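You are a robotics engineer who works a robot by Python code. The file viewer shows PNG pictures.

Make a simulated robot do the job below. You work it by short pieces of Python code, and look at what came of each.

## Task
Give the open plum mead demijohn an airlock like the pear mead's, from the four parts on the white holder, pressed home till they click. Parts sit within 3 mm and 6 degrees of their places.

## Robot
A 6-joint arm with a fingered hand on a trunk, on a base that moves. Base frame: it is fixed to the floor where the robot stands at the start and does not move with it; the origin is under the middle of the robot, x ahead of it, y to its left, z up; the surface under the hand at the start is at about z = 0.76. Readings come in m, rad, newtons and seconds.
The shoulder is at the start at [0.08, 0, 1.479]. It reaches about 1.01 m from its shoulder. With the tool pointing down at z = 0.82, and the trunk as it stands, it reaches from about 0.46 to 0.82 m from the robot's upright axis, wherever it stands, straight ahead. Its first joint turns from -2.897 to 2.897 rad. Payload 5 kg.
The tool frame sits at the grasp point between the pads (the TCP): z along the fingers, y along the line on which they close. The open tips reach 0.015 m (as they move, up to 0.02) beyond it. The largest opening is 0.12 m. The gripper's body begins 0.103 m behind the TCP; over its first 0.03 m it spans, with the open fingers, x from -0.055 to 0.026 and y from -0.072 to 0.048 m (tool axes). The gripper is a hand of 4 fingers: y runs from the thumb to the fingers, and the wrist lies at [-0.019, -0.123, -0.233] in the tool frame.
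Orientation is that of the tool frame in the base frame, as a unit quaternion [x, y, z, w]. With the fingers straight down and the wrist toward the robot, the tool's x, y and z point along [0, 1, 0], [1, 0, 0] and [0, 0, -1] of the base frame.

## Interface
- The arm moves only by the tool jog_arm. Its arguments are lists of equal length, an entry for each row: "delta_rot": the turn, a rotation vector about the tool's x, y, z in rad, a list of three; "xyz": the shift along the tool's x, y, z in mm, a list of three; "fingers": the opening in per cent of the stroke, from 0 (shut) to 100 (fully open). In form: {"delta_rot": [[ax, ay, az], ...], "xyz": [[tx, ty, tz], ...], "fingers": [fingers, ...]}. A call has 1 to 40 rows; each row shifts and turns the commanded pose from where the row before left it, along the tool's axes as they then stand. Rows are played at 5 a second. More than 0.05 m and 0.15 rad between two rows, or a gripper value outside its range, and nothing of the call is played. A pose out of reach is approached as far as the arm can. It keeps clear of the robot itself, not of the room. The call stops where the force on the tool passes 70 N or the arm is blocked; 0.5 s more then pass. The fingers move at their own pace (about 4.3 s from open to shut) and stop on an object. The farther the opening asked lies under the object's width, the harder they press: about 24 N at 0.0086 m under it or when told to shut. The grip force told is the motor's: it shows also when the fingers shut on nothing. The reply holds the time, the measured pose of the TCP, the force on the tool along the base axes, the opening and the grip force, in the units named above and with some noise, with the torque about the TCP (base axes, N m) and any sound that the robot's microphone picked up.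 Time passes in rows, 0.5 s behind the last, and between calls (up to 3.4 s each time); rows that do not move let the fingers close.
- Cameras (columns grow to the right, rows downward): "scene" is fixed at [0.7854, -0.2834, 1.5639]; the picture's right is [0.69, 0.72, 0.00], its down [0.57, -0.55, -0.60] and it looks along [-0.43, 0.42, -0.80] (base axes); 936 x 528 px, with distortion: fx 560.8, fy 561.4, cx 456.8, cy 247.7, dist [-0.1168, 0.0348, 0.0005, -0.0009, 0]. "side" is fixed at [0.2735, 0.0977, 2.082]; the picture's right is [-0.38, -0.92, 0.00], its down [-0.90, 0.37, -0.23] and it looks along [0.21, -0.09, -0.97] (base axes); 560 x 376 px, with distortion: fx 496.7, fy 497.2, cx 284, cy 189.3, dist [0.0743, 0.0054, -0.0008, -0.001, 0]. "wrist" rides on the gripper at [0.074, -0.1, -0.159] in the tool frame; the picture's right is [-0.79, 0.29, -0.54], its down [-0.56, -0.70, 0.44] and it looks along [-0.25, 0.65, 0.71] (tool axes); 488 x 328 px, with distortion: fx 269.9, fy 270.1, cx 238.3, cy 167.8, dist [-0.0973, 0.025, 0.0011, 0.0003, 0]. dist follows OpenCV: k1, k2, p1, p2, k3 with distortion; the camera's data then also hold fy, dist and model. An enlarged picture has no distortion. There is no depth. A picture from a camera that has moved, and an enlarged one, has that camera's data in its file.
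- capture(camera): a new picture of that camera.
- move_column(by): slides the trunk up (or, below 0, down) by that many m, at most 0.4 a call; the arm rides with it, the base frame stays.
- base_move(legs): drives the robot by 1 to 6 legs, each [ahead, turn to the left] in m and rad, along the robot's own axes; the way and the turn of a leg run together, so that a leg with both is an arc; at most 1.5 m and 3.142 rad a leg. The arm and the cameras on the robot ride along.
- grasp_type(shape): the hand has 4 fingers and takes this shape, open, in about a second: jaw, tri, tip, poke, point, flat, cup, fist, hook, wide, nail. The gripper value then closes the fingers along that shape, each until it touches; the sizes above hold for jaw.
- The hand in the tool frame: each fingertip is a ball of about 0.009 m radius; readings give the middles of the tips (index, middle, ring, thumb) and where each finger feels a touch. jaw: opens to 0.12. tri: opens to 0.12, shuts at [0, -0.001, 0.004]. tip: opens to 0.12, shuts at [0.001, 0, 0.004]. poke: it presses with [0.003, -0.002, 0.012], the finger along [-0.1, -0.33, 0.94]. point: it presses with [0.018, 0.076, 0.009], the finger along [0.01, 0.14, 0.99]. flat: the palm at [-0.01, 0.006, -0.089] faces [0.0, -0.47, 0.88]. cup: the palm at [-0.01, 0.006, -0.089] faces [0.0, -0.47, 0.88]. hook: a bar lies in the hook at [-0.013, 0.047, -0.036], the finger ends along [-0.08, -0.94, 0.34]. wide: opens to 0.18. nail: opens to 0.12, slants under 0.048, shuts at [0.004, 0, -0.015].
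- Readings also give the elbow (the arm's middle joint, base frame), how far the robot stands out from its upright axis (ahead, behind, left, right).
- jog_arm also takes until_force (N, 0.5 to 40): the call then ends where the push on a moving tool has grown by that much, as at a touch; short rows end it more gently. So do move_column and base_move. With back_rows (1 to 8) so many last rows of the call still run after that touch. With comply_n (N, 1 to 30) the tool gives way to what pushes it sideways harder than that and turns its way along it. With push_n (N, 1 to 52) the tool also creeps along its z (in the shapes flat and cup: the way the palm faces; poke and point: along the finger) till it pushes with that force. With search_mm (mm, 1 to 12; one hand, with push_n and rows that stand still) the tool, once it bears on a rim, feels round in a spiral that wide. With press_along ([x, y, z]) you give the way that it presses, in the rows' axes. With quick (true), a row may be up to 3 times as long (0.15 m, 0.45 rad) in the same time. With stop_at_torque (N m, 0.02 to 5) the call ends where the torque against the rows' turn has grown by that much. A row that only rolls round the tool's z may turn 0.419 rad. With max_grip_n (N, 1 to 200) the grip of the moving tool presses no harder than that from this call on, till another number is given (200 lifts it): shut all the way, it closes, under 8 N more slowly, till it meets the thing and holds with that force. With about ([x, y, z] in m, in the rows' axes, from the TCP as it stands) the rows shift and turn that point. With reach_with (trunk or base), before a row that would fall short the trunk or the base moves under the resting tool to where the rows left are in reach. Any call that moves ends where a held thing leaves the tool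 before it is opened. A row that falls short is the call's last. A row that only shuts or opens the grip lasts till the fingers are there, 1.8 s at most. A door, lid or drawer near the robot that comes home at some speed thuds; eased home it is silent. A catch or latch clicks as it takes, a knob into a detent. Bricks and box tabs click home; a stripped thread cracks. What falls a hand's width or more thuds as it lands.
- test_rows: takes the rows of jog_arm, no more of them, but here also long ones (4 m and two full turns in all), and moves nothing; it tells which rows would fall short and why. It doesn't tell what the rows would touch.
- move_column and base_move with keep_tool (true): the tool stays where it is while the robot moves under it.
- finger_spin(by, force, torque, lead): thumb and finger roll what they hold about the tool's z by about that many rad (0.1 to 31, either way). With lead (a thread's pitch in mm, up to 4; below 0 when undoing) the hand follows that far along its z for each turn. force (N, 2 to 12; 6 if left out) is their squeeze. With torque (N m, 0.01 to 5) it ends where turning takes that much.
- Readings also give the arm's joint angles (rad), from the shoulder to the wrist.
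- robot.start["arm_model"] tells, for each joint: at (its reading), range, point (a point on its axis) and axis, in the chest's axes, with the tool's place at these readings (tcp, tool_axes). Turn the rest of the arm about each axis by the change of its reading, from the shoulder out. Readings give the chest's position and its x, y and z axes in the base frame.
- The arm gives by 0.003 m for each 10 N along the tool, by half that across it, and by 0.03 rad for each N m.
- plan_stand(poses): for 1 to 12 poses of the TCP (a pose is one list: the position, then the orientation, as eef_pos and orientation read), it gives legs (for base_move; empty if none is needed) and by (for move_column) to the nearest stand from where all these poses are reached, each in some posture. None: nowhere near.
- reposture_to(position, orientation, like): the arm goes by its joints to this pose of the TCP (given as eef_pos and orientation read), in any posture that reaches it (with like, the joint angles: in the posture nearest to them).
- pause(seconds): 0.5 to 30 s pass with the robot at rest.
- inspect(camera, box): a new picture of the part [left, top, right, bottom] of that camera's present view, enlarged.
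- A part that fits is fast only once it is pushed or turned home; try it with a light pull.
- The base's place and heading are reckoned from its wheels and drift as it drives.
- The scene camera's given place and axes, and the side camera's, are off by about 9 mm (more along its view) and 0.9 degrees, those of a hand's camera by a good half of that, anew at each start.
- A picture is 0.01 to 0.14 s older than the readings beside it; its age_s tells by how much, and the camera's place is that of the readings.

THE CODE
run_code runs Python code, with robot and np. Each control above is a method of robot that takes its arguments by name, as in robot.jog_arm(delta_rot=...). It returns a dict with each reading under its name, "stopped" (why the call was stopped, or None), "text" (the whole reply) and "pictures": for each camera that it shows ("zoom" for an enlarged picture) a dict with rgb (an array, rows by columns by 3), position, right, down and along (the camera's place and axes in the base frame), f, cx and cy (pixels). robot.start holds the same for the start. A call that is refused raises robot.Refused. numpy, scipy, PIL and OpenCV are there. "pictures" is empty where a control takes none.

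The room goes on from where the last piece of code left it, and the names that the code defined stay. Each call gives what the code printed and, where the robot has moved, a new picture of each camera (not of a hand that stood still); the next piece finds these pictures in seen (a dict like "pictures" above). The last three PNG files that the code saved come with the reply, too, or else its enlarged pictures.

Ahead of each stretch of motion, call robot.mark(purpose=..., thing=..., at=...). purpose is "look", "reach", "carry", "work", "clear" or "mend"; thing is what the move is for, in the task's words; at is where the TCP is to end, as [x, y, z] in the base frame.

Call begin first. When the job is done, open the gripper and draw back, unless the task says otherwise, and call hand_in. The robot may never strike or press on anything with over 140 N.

Request:
begin()

```text
The code runs in /workdir/runs/start0.
time_s: 0.0
eef_pos: [0.5131, 0.2894, 1.0838]
orientation: [0.707, 0.707, 0.0, 0.0]
ft_force: [0.0, 0.4, -0.7]
ft_torque: [0.02, 0.01, -0.04]
width: 0.1194
finger_force: 0.1
shape: jaw
fingertips: [[0.0087, 0.0684, 0.0045], [-0.0137, 0.0689, 0.0048], [-0.036, 0.0686, -0.0002], [0.0002, -0.0684, 0.002]]
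joint angles: [-0.714, 0.276, 0.0, 2.103, -0.421, -1.836, 0.489]
elbow: [0.1912, 0.0987, 1.0965]
trunk travel left (down, up): [-0.758, 0.082]
robot x, y, heading: [-0.0017, 0.0022, -0.001]
stands out: [0.605, 0.296, 0.38, 0.338]
chest position: [0.0008, -0.0005, 1.4791]
chest axes: [[1.0, 0.0, -0.0001], [0.0, 1.0, -0.0001], [0.0001, 0.0001, 1.0]]
at 0 s; pictures: scene, wrist, side
```

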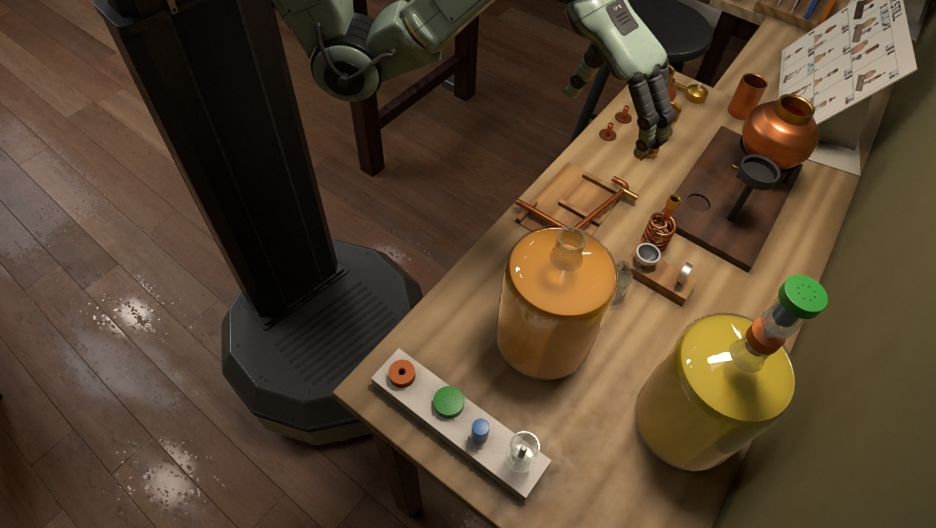

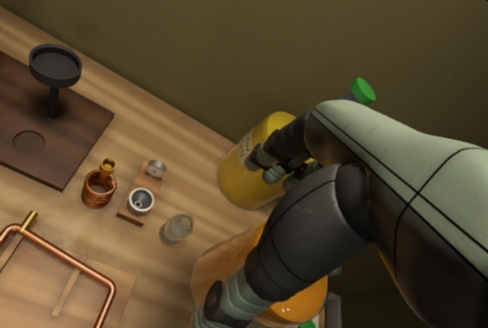

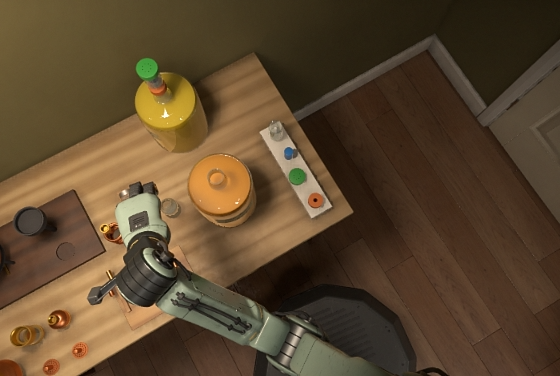

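```python
from PIL import Image
import cv2, json
print({k:v for k,v in robot.start.items() if k not in('pictures','text')})
def save(p,name):
    Image.fromarray(p['rgb']).save(name)
Z={}
def zoom(cam,box,name):
    r=robot.inspect(camera=cam,box=box)
    p=r['pictures']['zoom']; Z[name]=p
    save(p,name+'.png')
    print(name,p['rgb'].shape,{k:v for k,v in p.items() if k!='rgb'})
    return p
zoom('scene',[360,335,560,505],'s_holder')
zoom('scene',[720,260,850,390],'s_pear')
zoom('scene',[520,210,620,290],'s_plum')
```

```text
{'stopped': None, 'time_s': 0.0, 'eef_pos': [0.5131, 0.2894, 1.0838], 'orientation': [0.707, 0.707, 0.0, 0.0], 'ft_force': [0.0, 0.4, -0.7], 'ft_torque': [0.02, 0.01, -0.04], 'width': 0.1194, 'finger_force': 0.1, 'shape': 'jaw', 'fingertips': [[0.0087, 0.0684, 0.0045], [-0.0137, 0.0689, 0.0048], [-0.036, 0.0686, -0.0002], [0.0002, -0.0684, 0.002]], 'joint angles': [-0.714, 0.276, 0.0, 2.103, -0.421, -1.836, 0.489], 'elbow': [0.1912, 0.0987, 1.0965], 'trunk travel left (down, up)': [-0.758, 0.082], 'robot x, y, heading': [-0.0017, 0.0022, -0.001], 'stands out': [0.605, 0.296, 0.38, 0.338], 'chest position': [0.0008, -0.0005, 1.4791], 'chest axes': [[1.0, 0.0, -0.0001], [0.0, 1.0, -0.0001], [0.0001, 0.0001, 1.0]], 'arm_model': {'at': [-0.71436, 0.27524, 0.0, 2.1026, -0.42045, -1.83626, 0.48922], 'range': [[-2.86234, 2.86234], [-1.15192, 2.16421], [0.0, 0.0], [0.03491, 2.56563], [-2.86234, 2.86234], [-2.00713, 2.00713], [-3.00197, 3.00197]], 'point': [[0.0799, -0.0001, 0.1051], [0.0799, -0.0001, 0.0001], [0.105, 0.0216, -0.1175], [0.1916, 0.0968, -0.3812], [0.2696, 0.1644, -0.3294], [0.3904, 0.2691, -0.1625], [0.4325, 0.2692, -0.2184]], 'axis': [[0.0001, 0.0001, -1.0], [0.6552, -0.7555, 0.0], [0.0, 0.0, 0.0], [0.6552, -0.7555, 0.0], [0.5225, 0.4532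, 0.7222], [0.3754, -0.8828, 0.2823], [0.6017, 0.0005, -0.7987]], 'slides': [False, False, False, False, False, False, False], 'tcp': [0.5132, 0.2887, -0.3955], 'tool_axes': [[-0.0001, 1.0, 0.0005], [1.0, 0.0001, -0.0002], [-0.0002, 0.0005, -1.0]]}}
s_holder (526, 936, 3) {'position': array([ 0.7854, -0.2834,  1.5639]), 'right': array([0.6946, 0.7194, 0.    ]), 'down': array([ 0.5738, -0.554 , -0.6033]), 'along': array([-0.434 ,  0.419 , -0.7975]), 'f': 1667.2, 'cx': 457.6, 'cy': -260.0, 'age_s': 0.087}
s_pear (526, 936, 3) {'position': array([ 0.7854, -0.2834,  1.5639]), 'right': array([0.6946, 0.7194, 0.    ]), 'down': array([ 0.5738, -0.554 , -0.6033]), 'along': array([-0.434 ,  0.419 , -0.7975]), 'f': 2126.8, 'cx': -839.4, 'cy': -47.5, 'age_s': 0.087}
s_plum (526, 936, 3) {'position': array([ 0.7854, -0.2834,  1.5639]), 'right': array([0.6946, 0.7194, 0.    ]), 'down': array([ 0.5738, -0.554 , -0.6033]), 'along': array([-0.434 ,  0.419 , -0.7975]), 'f': 3647.0, 'cx': -274.7, 'cy': 247.8, 'age_s': 0.087}
at 0 s; pictures: s_holder.png, s_pear.png, s_plum.png
```

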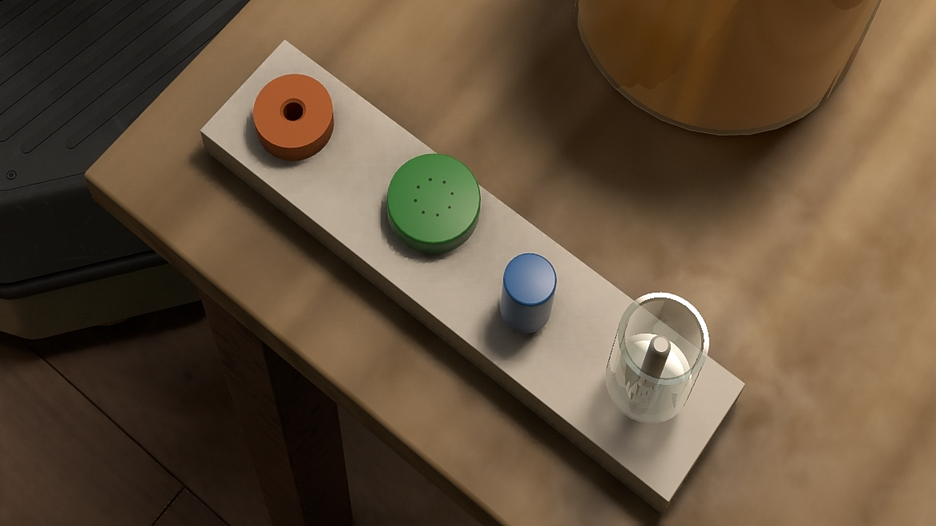

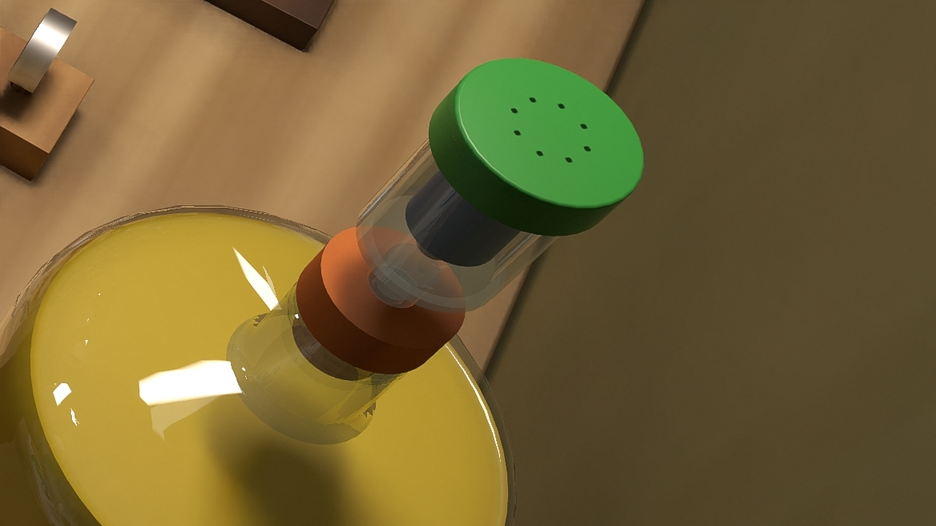

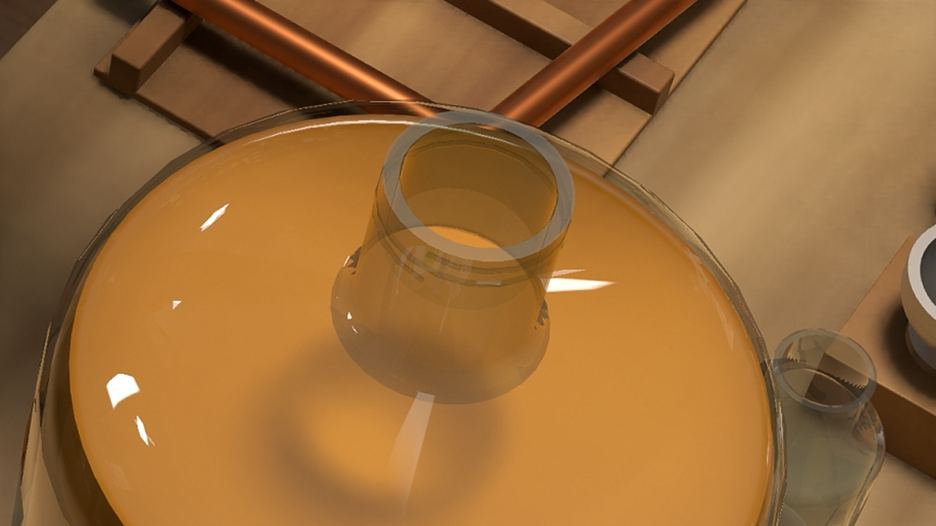

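```python
zoom('side',[250,110,345,225],'d_holder')
zoom('side',[125,45,195,115],'d_pear')
zoom('side',[180,145,262,230],'d_plum')
for c in ['scene','side','wrist']:
    print(c,{k:v for k,v in robot.start['pictures'][c].items() if k!='rgb'})
```

```text
d_holder (375, 560, 3) {'position': array([0.2735, 0.0977, 2.082 ]), 'right': array([-0.3837, -0.9235,  0.    ]), 'down': array([-0.8989,  0.3735, -0.2291]), 'along': array([ 0.2116, -0.0879, -0.9734]), 'f': 1625.6, 'cx': 235.7, 'cy': 258.6, 'age_s': 0.126}
d_pear (375, 560, 3) {'position': array([0.2735, 0.0977, 2.082 ]), 'right': array([-0.3837, -0.9235,  0.    ]), 'down': array([-0.8989,  0.3735, -0.2291]), 'along': array([ 0.2116, -0.0879, -0.9734]), 'f': 2690.6, 'cx': 944.7, 'cy': 773.2, 'age_s': 0.126}
d_plum (375, 560, 3) {'position': array([0.2735, 0.0977, 2.082 ]), 'right': array([-0.3837, -0.9235,  0.    ]), 'down': array([-0.8989,  0.3735, -0.2291]), 'along': array([ 0.2116, -0.0879, -0.9734]), 'f': 2198.0, 'cx': 557.7, 'cy': 195.6, 'age_s': 0.126}
scene {'position': array([ 0.7854, -0.2834,  1.5639]), 'right': array([0.6946, 0.7194, 0.    ]), 'down': array([ 0.5738, -0.554 , -0.6033]), 'along': array([-0.434 ,  0.419 , -0.7975]), 'f': 560.8, 'cx': 456.8, 'cy': 247.7, 'fy': 561.4, 'dist': array([-0.1168,  0.0348,  0.0005, -0.0009,  0.    ]), 'model': 'radial', 'age_s': 0.087}
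side {'position': array([0.2735, 0.0977, 2.082 ]), 'right': array([-0.3837, -0.9235,  0.    ]), 'down': array([-0.8989,  0.3735, -0.2291]), 'along': array([ 0.2116, -0.0879, -0.9734]), 'f': 496.7, 'cx': 284.0, 'cy': 189.3, 'fy': 497.2, 'dist': array([ 0.0743,  0.0054, -0.0008, -0.001 ,  0.    ]), 'model': 'radial', 'age_s': 0.126}
wrist {'position': array([0.4101, 0.3629, 1.2427]), 'right': array([ 0.2884, -0.7895,  0.5418]), 'down': array([-0.7008, -0.5596, -0.4424]), 'along': array([ 0.6524, -0.2521, -0.7147]), 'f': 269.9, 'cx': 238.3, 'cy': 167.8, 'fy': 270.1, 'dist': array([-0.0973,  0.025 ,  0.0011,  0.0003,  0.    ]), 'model': 'radial', 'age_s': 0.028}
at 0 s; pictures: d_holder.png, d_pear.png, d_plum.png
```

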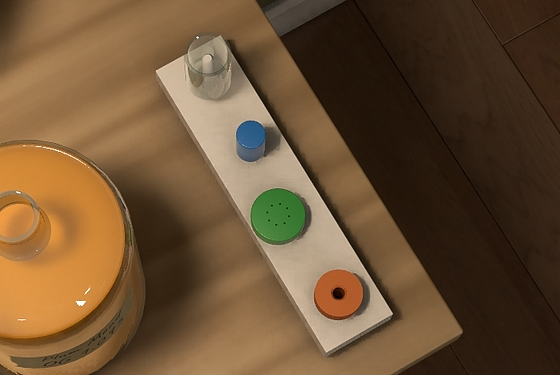

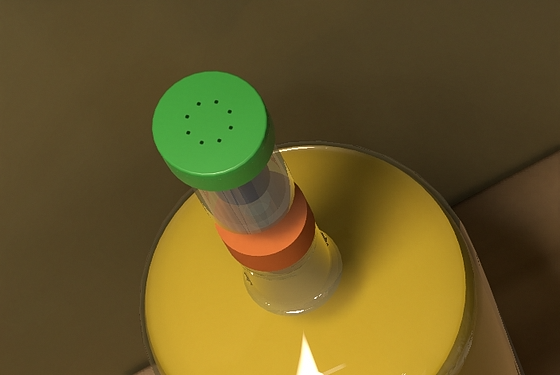

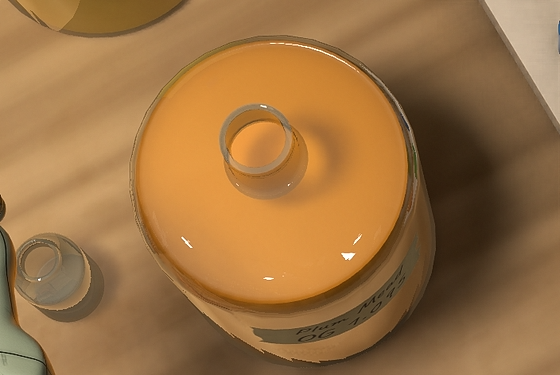

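```python
zoom('scene',[370,345,480,425],'s_h1')
zoom('scene',[455,405,565,490],'s_h2')
zoom('wrist',[280,50,400,140],'w_pear')
```

```text
s_h1 (526, 936, 3) {'position': array([ 0.7854, -0.2834,  1.5639]), 'right': array([0.6946, 0.7194, 0.    ]), 'down': array([ 0.5738, -0.554 , -0.6033]), 'along': array([-0.434 ,  0.419 , -0.7975]), 'f': 3592.7, 'cx': 674.1, 'cy': -624.7, 'age_s': 0.087}
s_h2 (526, 936, 3) {'position': array([ 0.7854, -0.2834,  1.5639]), 'right': array([0.6946, 0.7194, 0.    ]), 'down': array([ 0.5738, -0.554 , -0.6033]), 'along': array([-0.434 ,  0.419 , -0.7975]), 'f': 3283.9, 'cx': 147.8, 'cy': -928.1, 'age_s': 0.087}
w_pear (327, 488, 3) {'position': array([0.4101, 0.3629, 1.2427]), 'right': array([ 0.2884, -0.7895,  0.5418]), 'down': array([-0.7008, -0.5596, -0.4424]), 'along': array([ 0.6524, -0.2521, -0.7147]), 'f': 918.1, 'cx': -116.9, 'cy': 422.2, 'age_s': 0.028}
at 0 s; pictures: s_h1.png, s_h2.png, w_pear.png
```

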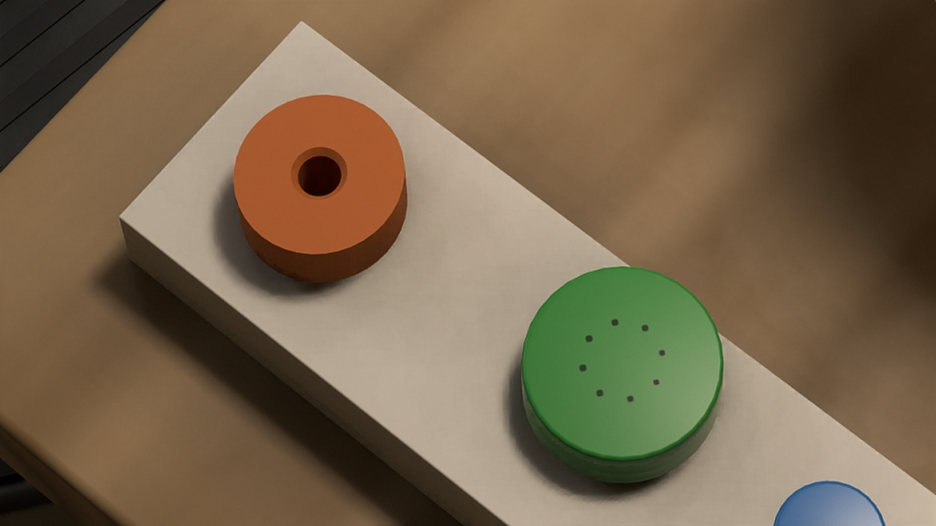

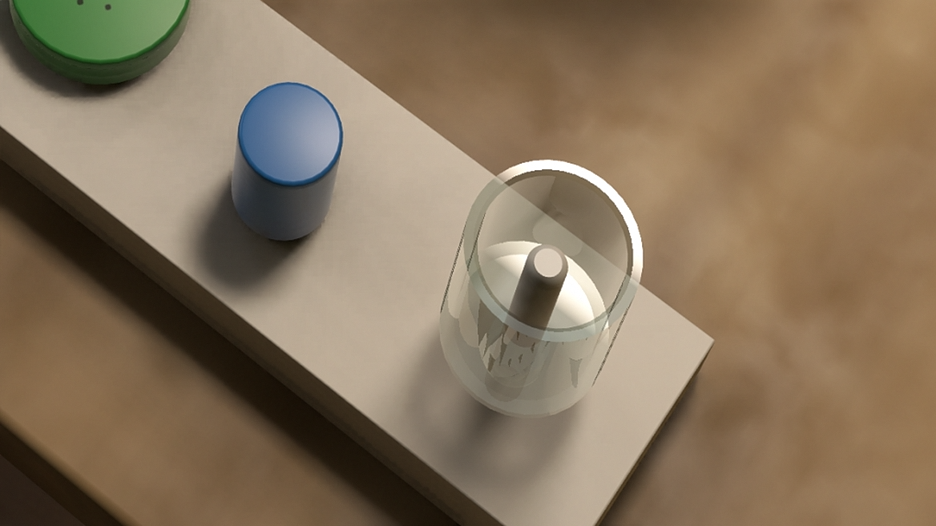

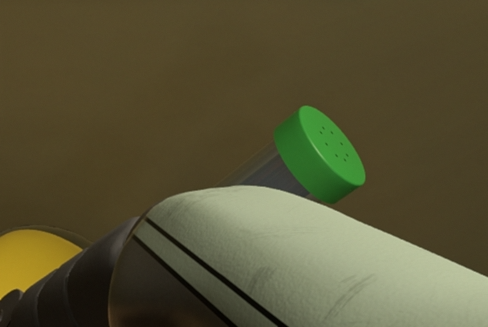

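```python
from scipy.spatial.transform import Rotation as Rot
from scipy.optimize import least_squares
np.set_printoptions(precision=4,suppress=True,linewidth=160)
def camR(p):
    R=np.stack([p['right'],p['down'],p['along']],1)
    u,s,vt=np.linalg.svd(R); return u@vt
def norm_xy(p,uv):
    uv=np.array(uv,float).reshape(-1,2)
    if 'dist' in p and p['dist'] is not None:
        K=np.array([[p['f'],0,p['cx']],[0,p['fy'],p['cy']],[0,0,1]])
        return cv2.undistortPointsIter(uv.reshape(-1,1,2),K,np.array(p['dist']),None,None,(3,50,1e-9)).reshape(-1,2)
    return (uv-[p['cx'],p['cy']])/p['f']
def ray(p,uv):
    n=norm_xy(p,uv)[0]; d=camR(p)@np.array([n[0],n[1],1]); return np.array(p['position']),d/np.linalg.norm(d)
def tri(rays):
    A=np.zeros((3,3));b=np.zeros(3)
    for o,d in rays:
        M=np.eye(3)-np.outer(d,d);A+=M;b+=M@o
    x=np.linalg.solve(A,b)
    return x,[np.linalg.norm(np.cross(x-o,d)) for o,d in rays]
P={'bung':[('s_h1',(319.5,172)),('d_holder',(339,293))],
'lid':[('s_h1',(622.5,360.5)),('d_holder',(278,214))],
'bell':[('s_h2',(290.5,133)),('d_holder',(250.5,134.5))],
'tube':[('s_h2',(547.5,262)),('d_holder',(207.5,59))],
'neck':[('s_plum',(479,186)),('d_plum',(256,139))],
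'pearlid':[('s_pear',(550.5,129.5)),('d_pear',(209,122))],
'hc1':[('s_h1',(301.5,21.5)),('d_holder',(327,353))],
'hc2':[('s_h1',(120,216)),('d_holder',(392.5,314))],
'hc3':[('s_h2',(714,341)),('d_holder',(156,70))],
}
for k,v in P.items():
    print(k,*tri([ray(Z[n],uv) for n,uv in v]))
zoom('scene',[550,50,700,170],'s_hand')
zoom('side',[95,165,185,255],'d_hand')
zoom('scene',[770,0,930,135],'s_sheet')
```

```text
bung [ 0.4867 -0.0918  0.8078] [np.float64(0.010635604870225244), np.float64(0.010635604870225216)]
lid [ 0.5658 -0.0722  0.8049] [np.float64(0.01078437600025086), np.float64(0.010784376000250869)]
bell [ 0.6298 -0.074   0.8283] [np.float64(0.010374012087886528), np.float64(0.010374012087886613)]
tube [ 0.693  -0.0623  0.8553] [np.float64(0.009930050977019229), np.float64(0.009930050977019279)]
neck [0.5827 0.1239 1.0183] [np.float64(0.008742184673439493), np.float64(0.008742184673439405)]
pearlid [0.8282 0.1721 1.1135] [np.float64(0.008421890331862138), np.float64(0.008421890331862086)]
hc1 [ 0.4479 -0.0658  0.7911] [np.float64(0.010755945095554675), np.float64(0.01075594509555467)]
hc2 [ 0.4571 -0.1276  0.7924] [np.float64(0.010946322592387921), np.float64(0.010946322592387904)]
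hc3 [ 0.7229 -0.0274  0.7883] [np.float64(0.010843147483464842), np.float64(0.010843147483464736)]
s_hand (526, 936, 3) {'position': array([ 0.7854, -0.2834,  1.5639]), 'right': array([0.6946, 0.7194, 0.    ]), 'down': array([ 0.5738, -0.554 , -0.6033]), 'along': array([-0.434 ,  0.419 , -0.7975]), 'f': 2322.3, 'cx': -249.2, 'cy': 849.0, 'age_s': 0.087}
d_hand (375, 560, 3) {'position': array([0.2735, 0.0977, 2.082 ]), 'right': array([-0.3837, -0.9235,  0.    ]), 'down': array([-0.8989,  0.3735, -0.2291]), 'along': array([ 0.2116, -0.0879, -0.9734]), 'f': 2082.6, 'cx': 878.2, 'cy': 101.1, 'age_s': 0.126}
s_sheet (526, 936, 3) {'position': array([ 0.7854, -0.2834,  1.5639]), 'right': array([0.6946, 0.7194, 0.    ]), 'down': array([ 0.5738, -0.554 , -0.6033]), 'along': array([-0.434 ,  0.419 , -0.7975]), 'f': 1911.4, 'cx': -937.2, 'cy': 925.9, 'age_s': 0.087}
at 0 s; pictures: s_hand.png, d_hand.png, s_sheet.png
```

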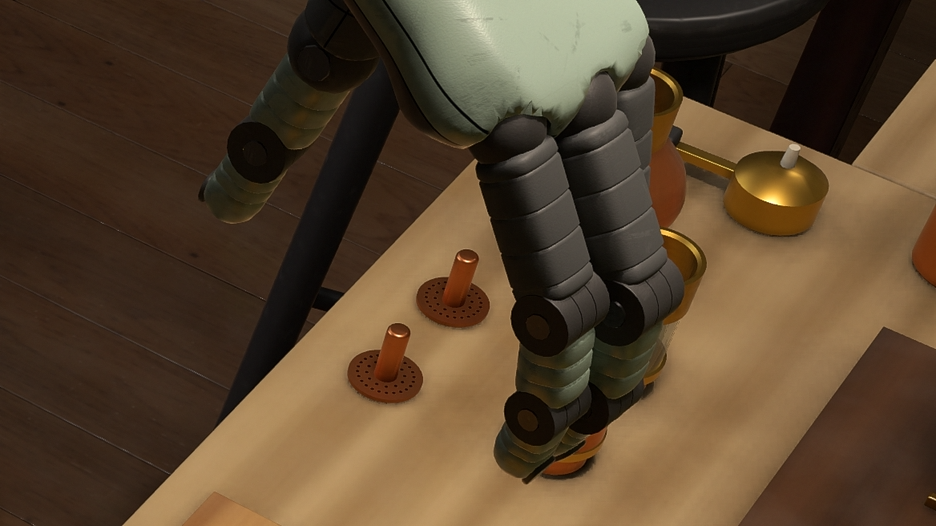

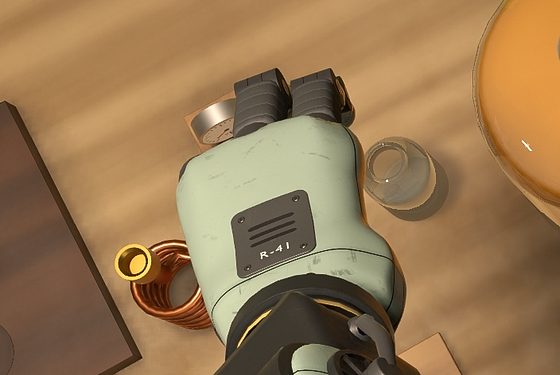

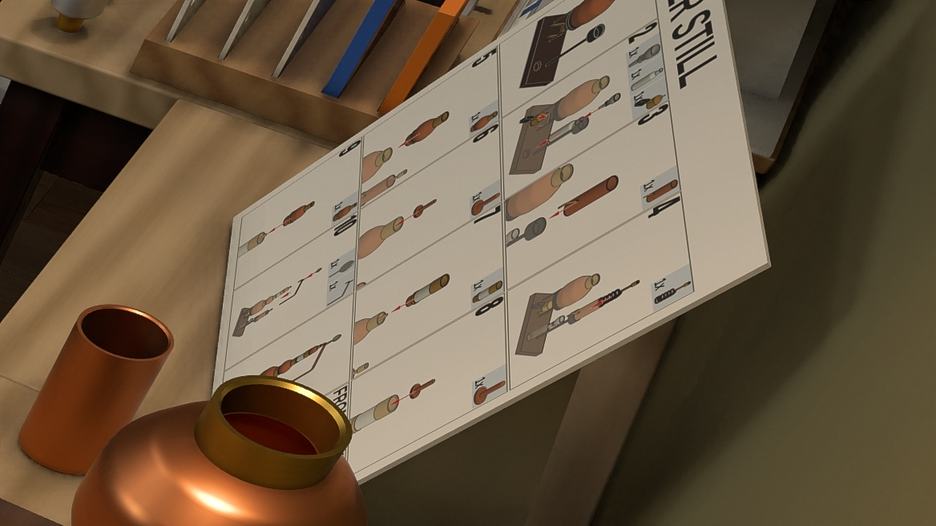

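```python
import time,pickle
SZ={'scene':(936,528),'side':(560,376),'wrist':(488,328)}
F0={'scene':560.8,'side':496.7,'wrist':269.9}
def mosaic(cam,box=None,k=5):
    W,H=SZ[cam]
    if box is None: box=[0,0,W,H]
    tw,th=W/k,H/k
    nx=max(1,int(np.ceil((box[2]-box[0]-tw)/(tw*0.85)))+1); ny=max(1,int(np.ceil((box[3]-box[1]-th)/(th*0.85)))+1)
    tiles=[]
    for y in np.linspace(box[1],max(box[1],box[3]-th),ny):
        for x in np.linspace(box[0],max(box[0],box[2]-tw),nx):
            b=[int(round(x)),int(round(y)),min(W,int(round(x+tw))),min(H,int(round(y+th)))]
            tiles.append(robot.inspect(camera=cam,box=b)['pictures']['zoom'])
    f=F0[cam]*k
    lo=np.min([[(0-t['cx'])/t['f'],(0-t['cy'])/t['f']] for t in tiles],0)
    hi=np.max([[(t['rgb'].shape[1]-t['cx'])/t['f'],(t['rgb'].shape[0]-t['cy'])/t['f']] for t in tiles],0)
    cx,cy=-lo*f; w,h=((hi-lo)*f).astype(int)
    acc=np.zeros((h,w,3),np.float32);ws=np.zeros((h,w),np.float32)
    for t in tiles:
        s=f/t['f']; M=np.array([[s,0,cx-s*t['cx']],[0,s,cy-s*t['cy']]])
        hh,ww=t['rgb'].shape[:2]
        wt=np.outer(np.minimum(np.arange(hh),np.arange(hh)[::-1]),np.minimum(np.arange(ww),np.arange(ww)[::-1])).astype(np.float32)
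        wt=cv2.warpAffine(wt,M,(w,h))
        acc+=cv2.warpAffine(t['rgb'].astype(np.float32),M,(w,h),flags=cv2.INTER_CUBIC,borderMode=cv2.BORDER_REPLICATE)*wt[...,None]; ws+=wt
    rgb=np.clip(acc/np.maximum(ws,1e-6)[...,None],0,255).astype(np.uint8)
    t=tiles[0]
    out=dict(rgb=rgb,f=f,cx=cx,cy=cy,cam=cam)
    for kk in ['position','right','down','along']: out[kk]=np.mean([t[kk] for t in tiles],0)
    return out
t0=time.time()
M={}
M['w0']=mosaic('wrist',k=4); print(time.time()-t0)
M['s0']=mosaic('scene',[300,0,936,528],k=4); print(time.time()-t0)
M['d0']=mosaic('side',[0,30,420,376],k=5); print(time.time()-t0)
for k in M: print(k,M[k]['rgb'].shape); 
def view(name,box,out,scale=1.0,grid=0,marks=None,gamma=1.0):
    p=M[name] if isinstance(name,str) else name
    if box is None: box=[0,0,p['rgb'].shape[1],p['rgb'].shape[0]]
    x0,y0,x1,y1=[int(round(b)) for b in box]
    A=np.array([[scale,0,-x0*scale],[0,scale,-y0*scale]],float)
    src=p['rgb']
    if scale<0.8: src=cv2.GaussianBlur(src,(0,0),0.35/scale)
    im=cv2.warpAffine(src,A,(int((x1-x0)*scale),int((y1-y0)*scale)),flags=cv2.INTER_CUBIC)
    if gamma!=1: im=(255*(im/255.)**gamma).astype(np.uint8)
    if grid:
        for x in range((x0//grid+1)*grid,x1,grid):
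            X=int((x-x0)*scale); cv2.line(im,(X,0),(X,8),(255,255,0),1); cv2.putText(im,str(x),(X-14,20),0,0.4,(255,255,0),1)
        for y in range((y0//grid+1)*grid,y1,grid):
            Y=int((y-y0)*scale); cv2.line(im,(0,Y),(8,Y),(255,255,0),1); cv2.putText(im,str(y),(10,Y+4),0,0.4,(255,255,0),1)
    if marks:
        for m in marks:
            pts=np.array(m[0],float).reshape(-1,2); col=m[1]; r=m[2] if len(m)>2 else 1
            for q in pts:
                if not np.all(np.abs(q)<1e5): continue
                cv2.circle(im,(int(round((q[0]-x0)*scale*16)),int(round((q[1]-y0)*scale*16))),int(r*16),col,1 if r>1.5 else -1,cv2.LINE_AA,4)
    if out: Image.fromarray(im).save(out)
    return im
view('w0',None,'a.png',0.6,100);view('s0',None,'b.png',0.5,100);view('d0',None,'c.png',0.6,100)
```

```text
11.334980964660645
34.37577939033508
51.46528720855713
w0 (1438, 2149, 3)
s0 (2320, 2779, 3)
d0 (1717, 2079, 3)
at 0 s; pictures: a.png, b.png, c.png
```

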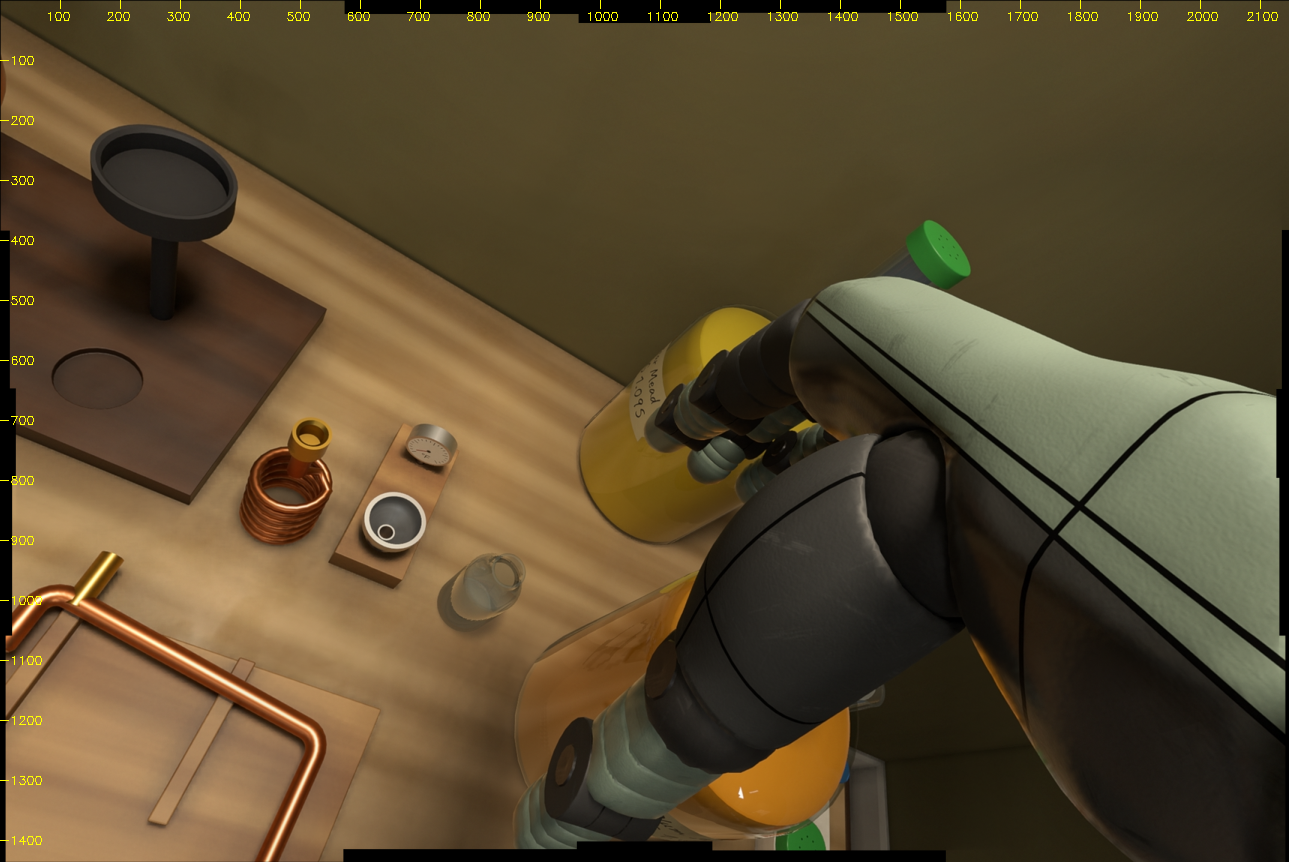

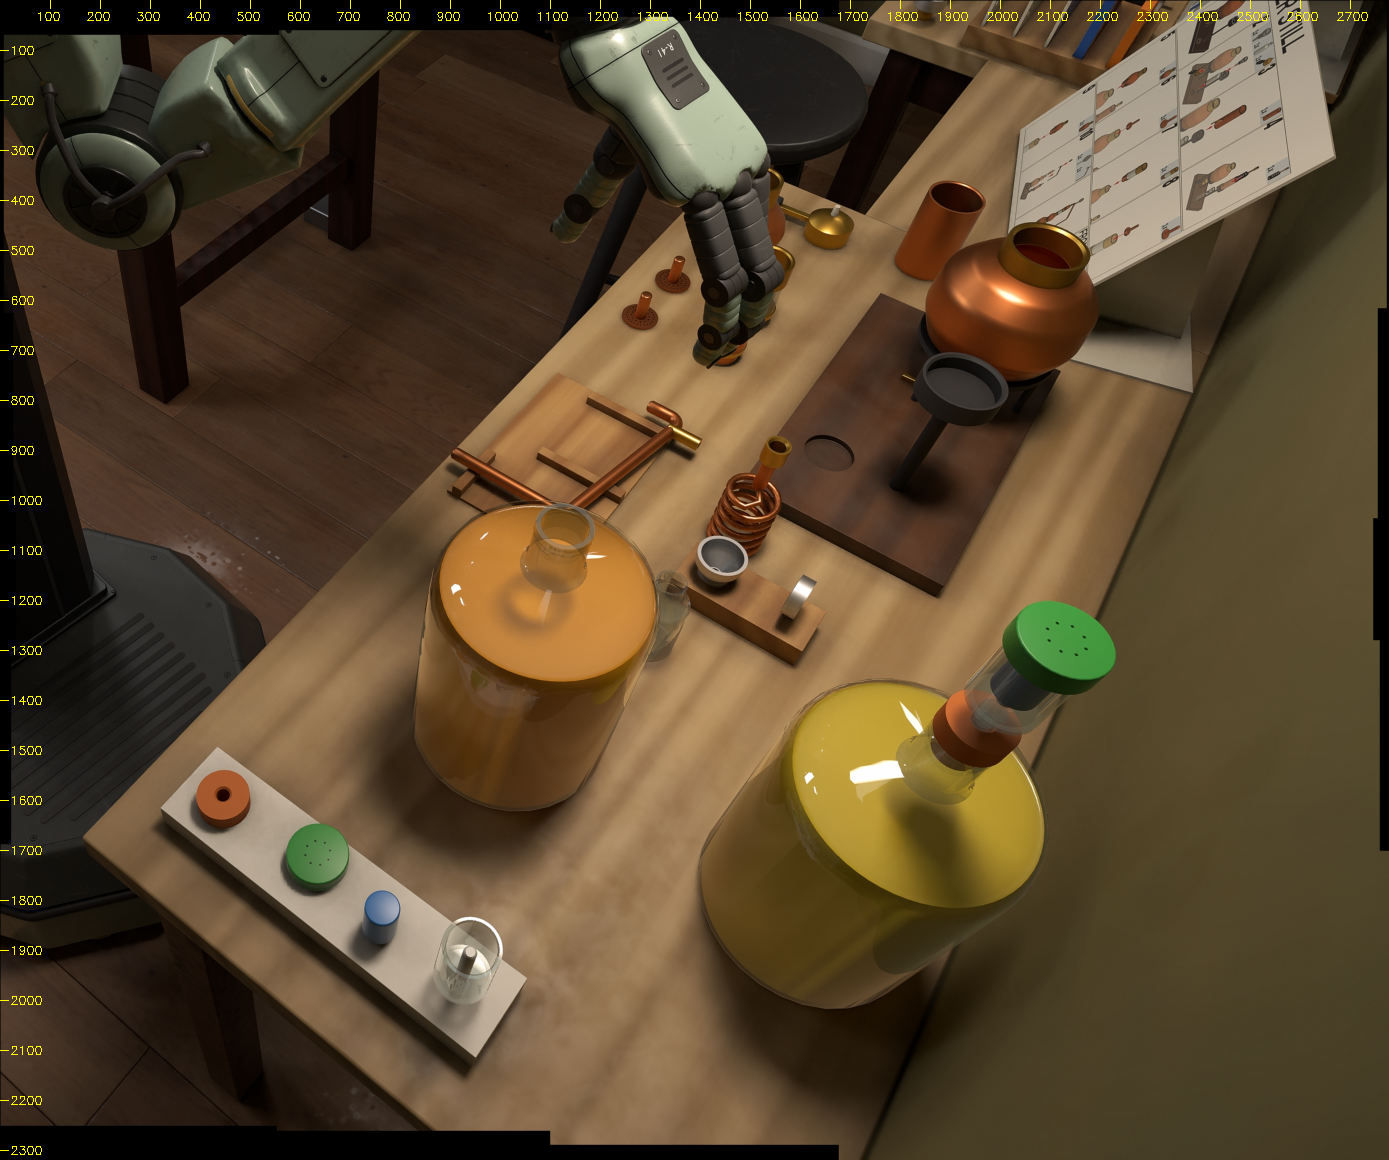

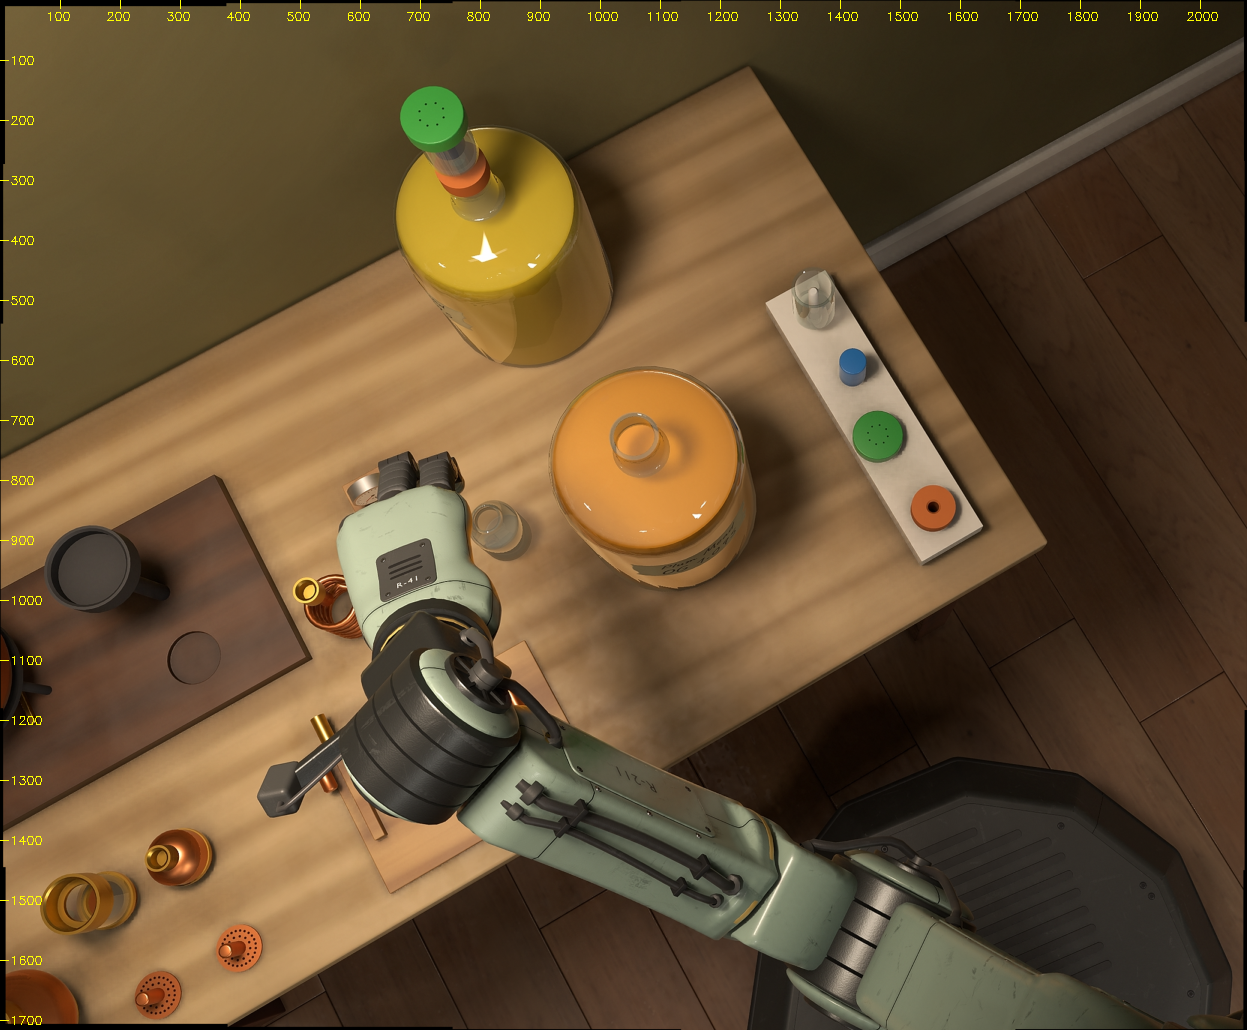

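```python
OBS={'s0':dict(c1=(435,1494),c2=(322,1617),c3=(1053,1957),c4=(950,2115),lid=(635,1705),tube=(940,1907),pear=(2131,1277),bfar=(1879,1177),pin1=(1292,590),pin2=(1359,518),
 sc1=(1298,103),sc2=(1345,70),sc3=(1355,200),sc4=(1404,174),wb1=(1120,747),tc=(166,1672),brass=(1556,892),bot=(1337,1166)),
'd0':dict(c1=(1538,935),c2=(1639,875),c3=(1277,503),c4=(1377,449),lid=(1463,723),tube=(1355,486),pear=(719,190),bfar=(358,791),bnear=(512,1097),pin1=(375,1583),pin2=(237,1664),
 sc1=(715,961),sc2=(646,989),sc3=(706,908),sc4=(640,935),wb1=(651,1487),wb2=(875,1068),tc=(1745,903),brass=(509,983),bot=(812,863)),
'w0':dict(pear=(1577,413),bfar=(543,516),bnear=(315,827),wb2=(633,1183),brass=(520,721),bot=(846,952),lid=(1335,1410))}
def sheet(name,pts,out,h=25,sc=4,cols=6):
    ims=[]
    for k,(x,y) in pts.items():
        xi,yi=int(round(x)),int(round(y))
        im=view(name,[xi-h,yi-h,xi+h,yi+h],None,sc,gamma=0.75).copy()
        X,Y=int(round((x-xi+h)*sc)),int(round((y-yi+h)*sc))
        for a,b in [((X-30,Y),(X-8,Y)),((X+8,Y),(X+30,Y)),((X,Y-30),(X,Y-8)),((X,Y+8),(X,Y+30))]: cv2.line(im,a,b,(0,255,255),1)
        im[Y,X]=(255,0,0)
        cv2.putText(im,f'{k} {x:.1f},{y:.1f}',(2,12),0,0.42,(255,255,0),1); ims.append(im)
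    while len(ims)%cols: ims.append(np.zeros_like(ims[0]))
    Image.fromarray(np.vstack([np.hstack(ims[i:i+cols]) for i in range(0,len(ims),cols)])).save(out)
sheet('s0',OBS['s0'],'a.png');sheet('d0',OBS['d0'],'b.png');sheet('w0',OBS['w0'],'c.png')
```

```text
at 0 s; pictures: a.png, b.png, c.png
```

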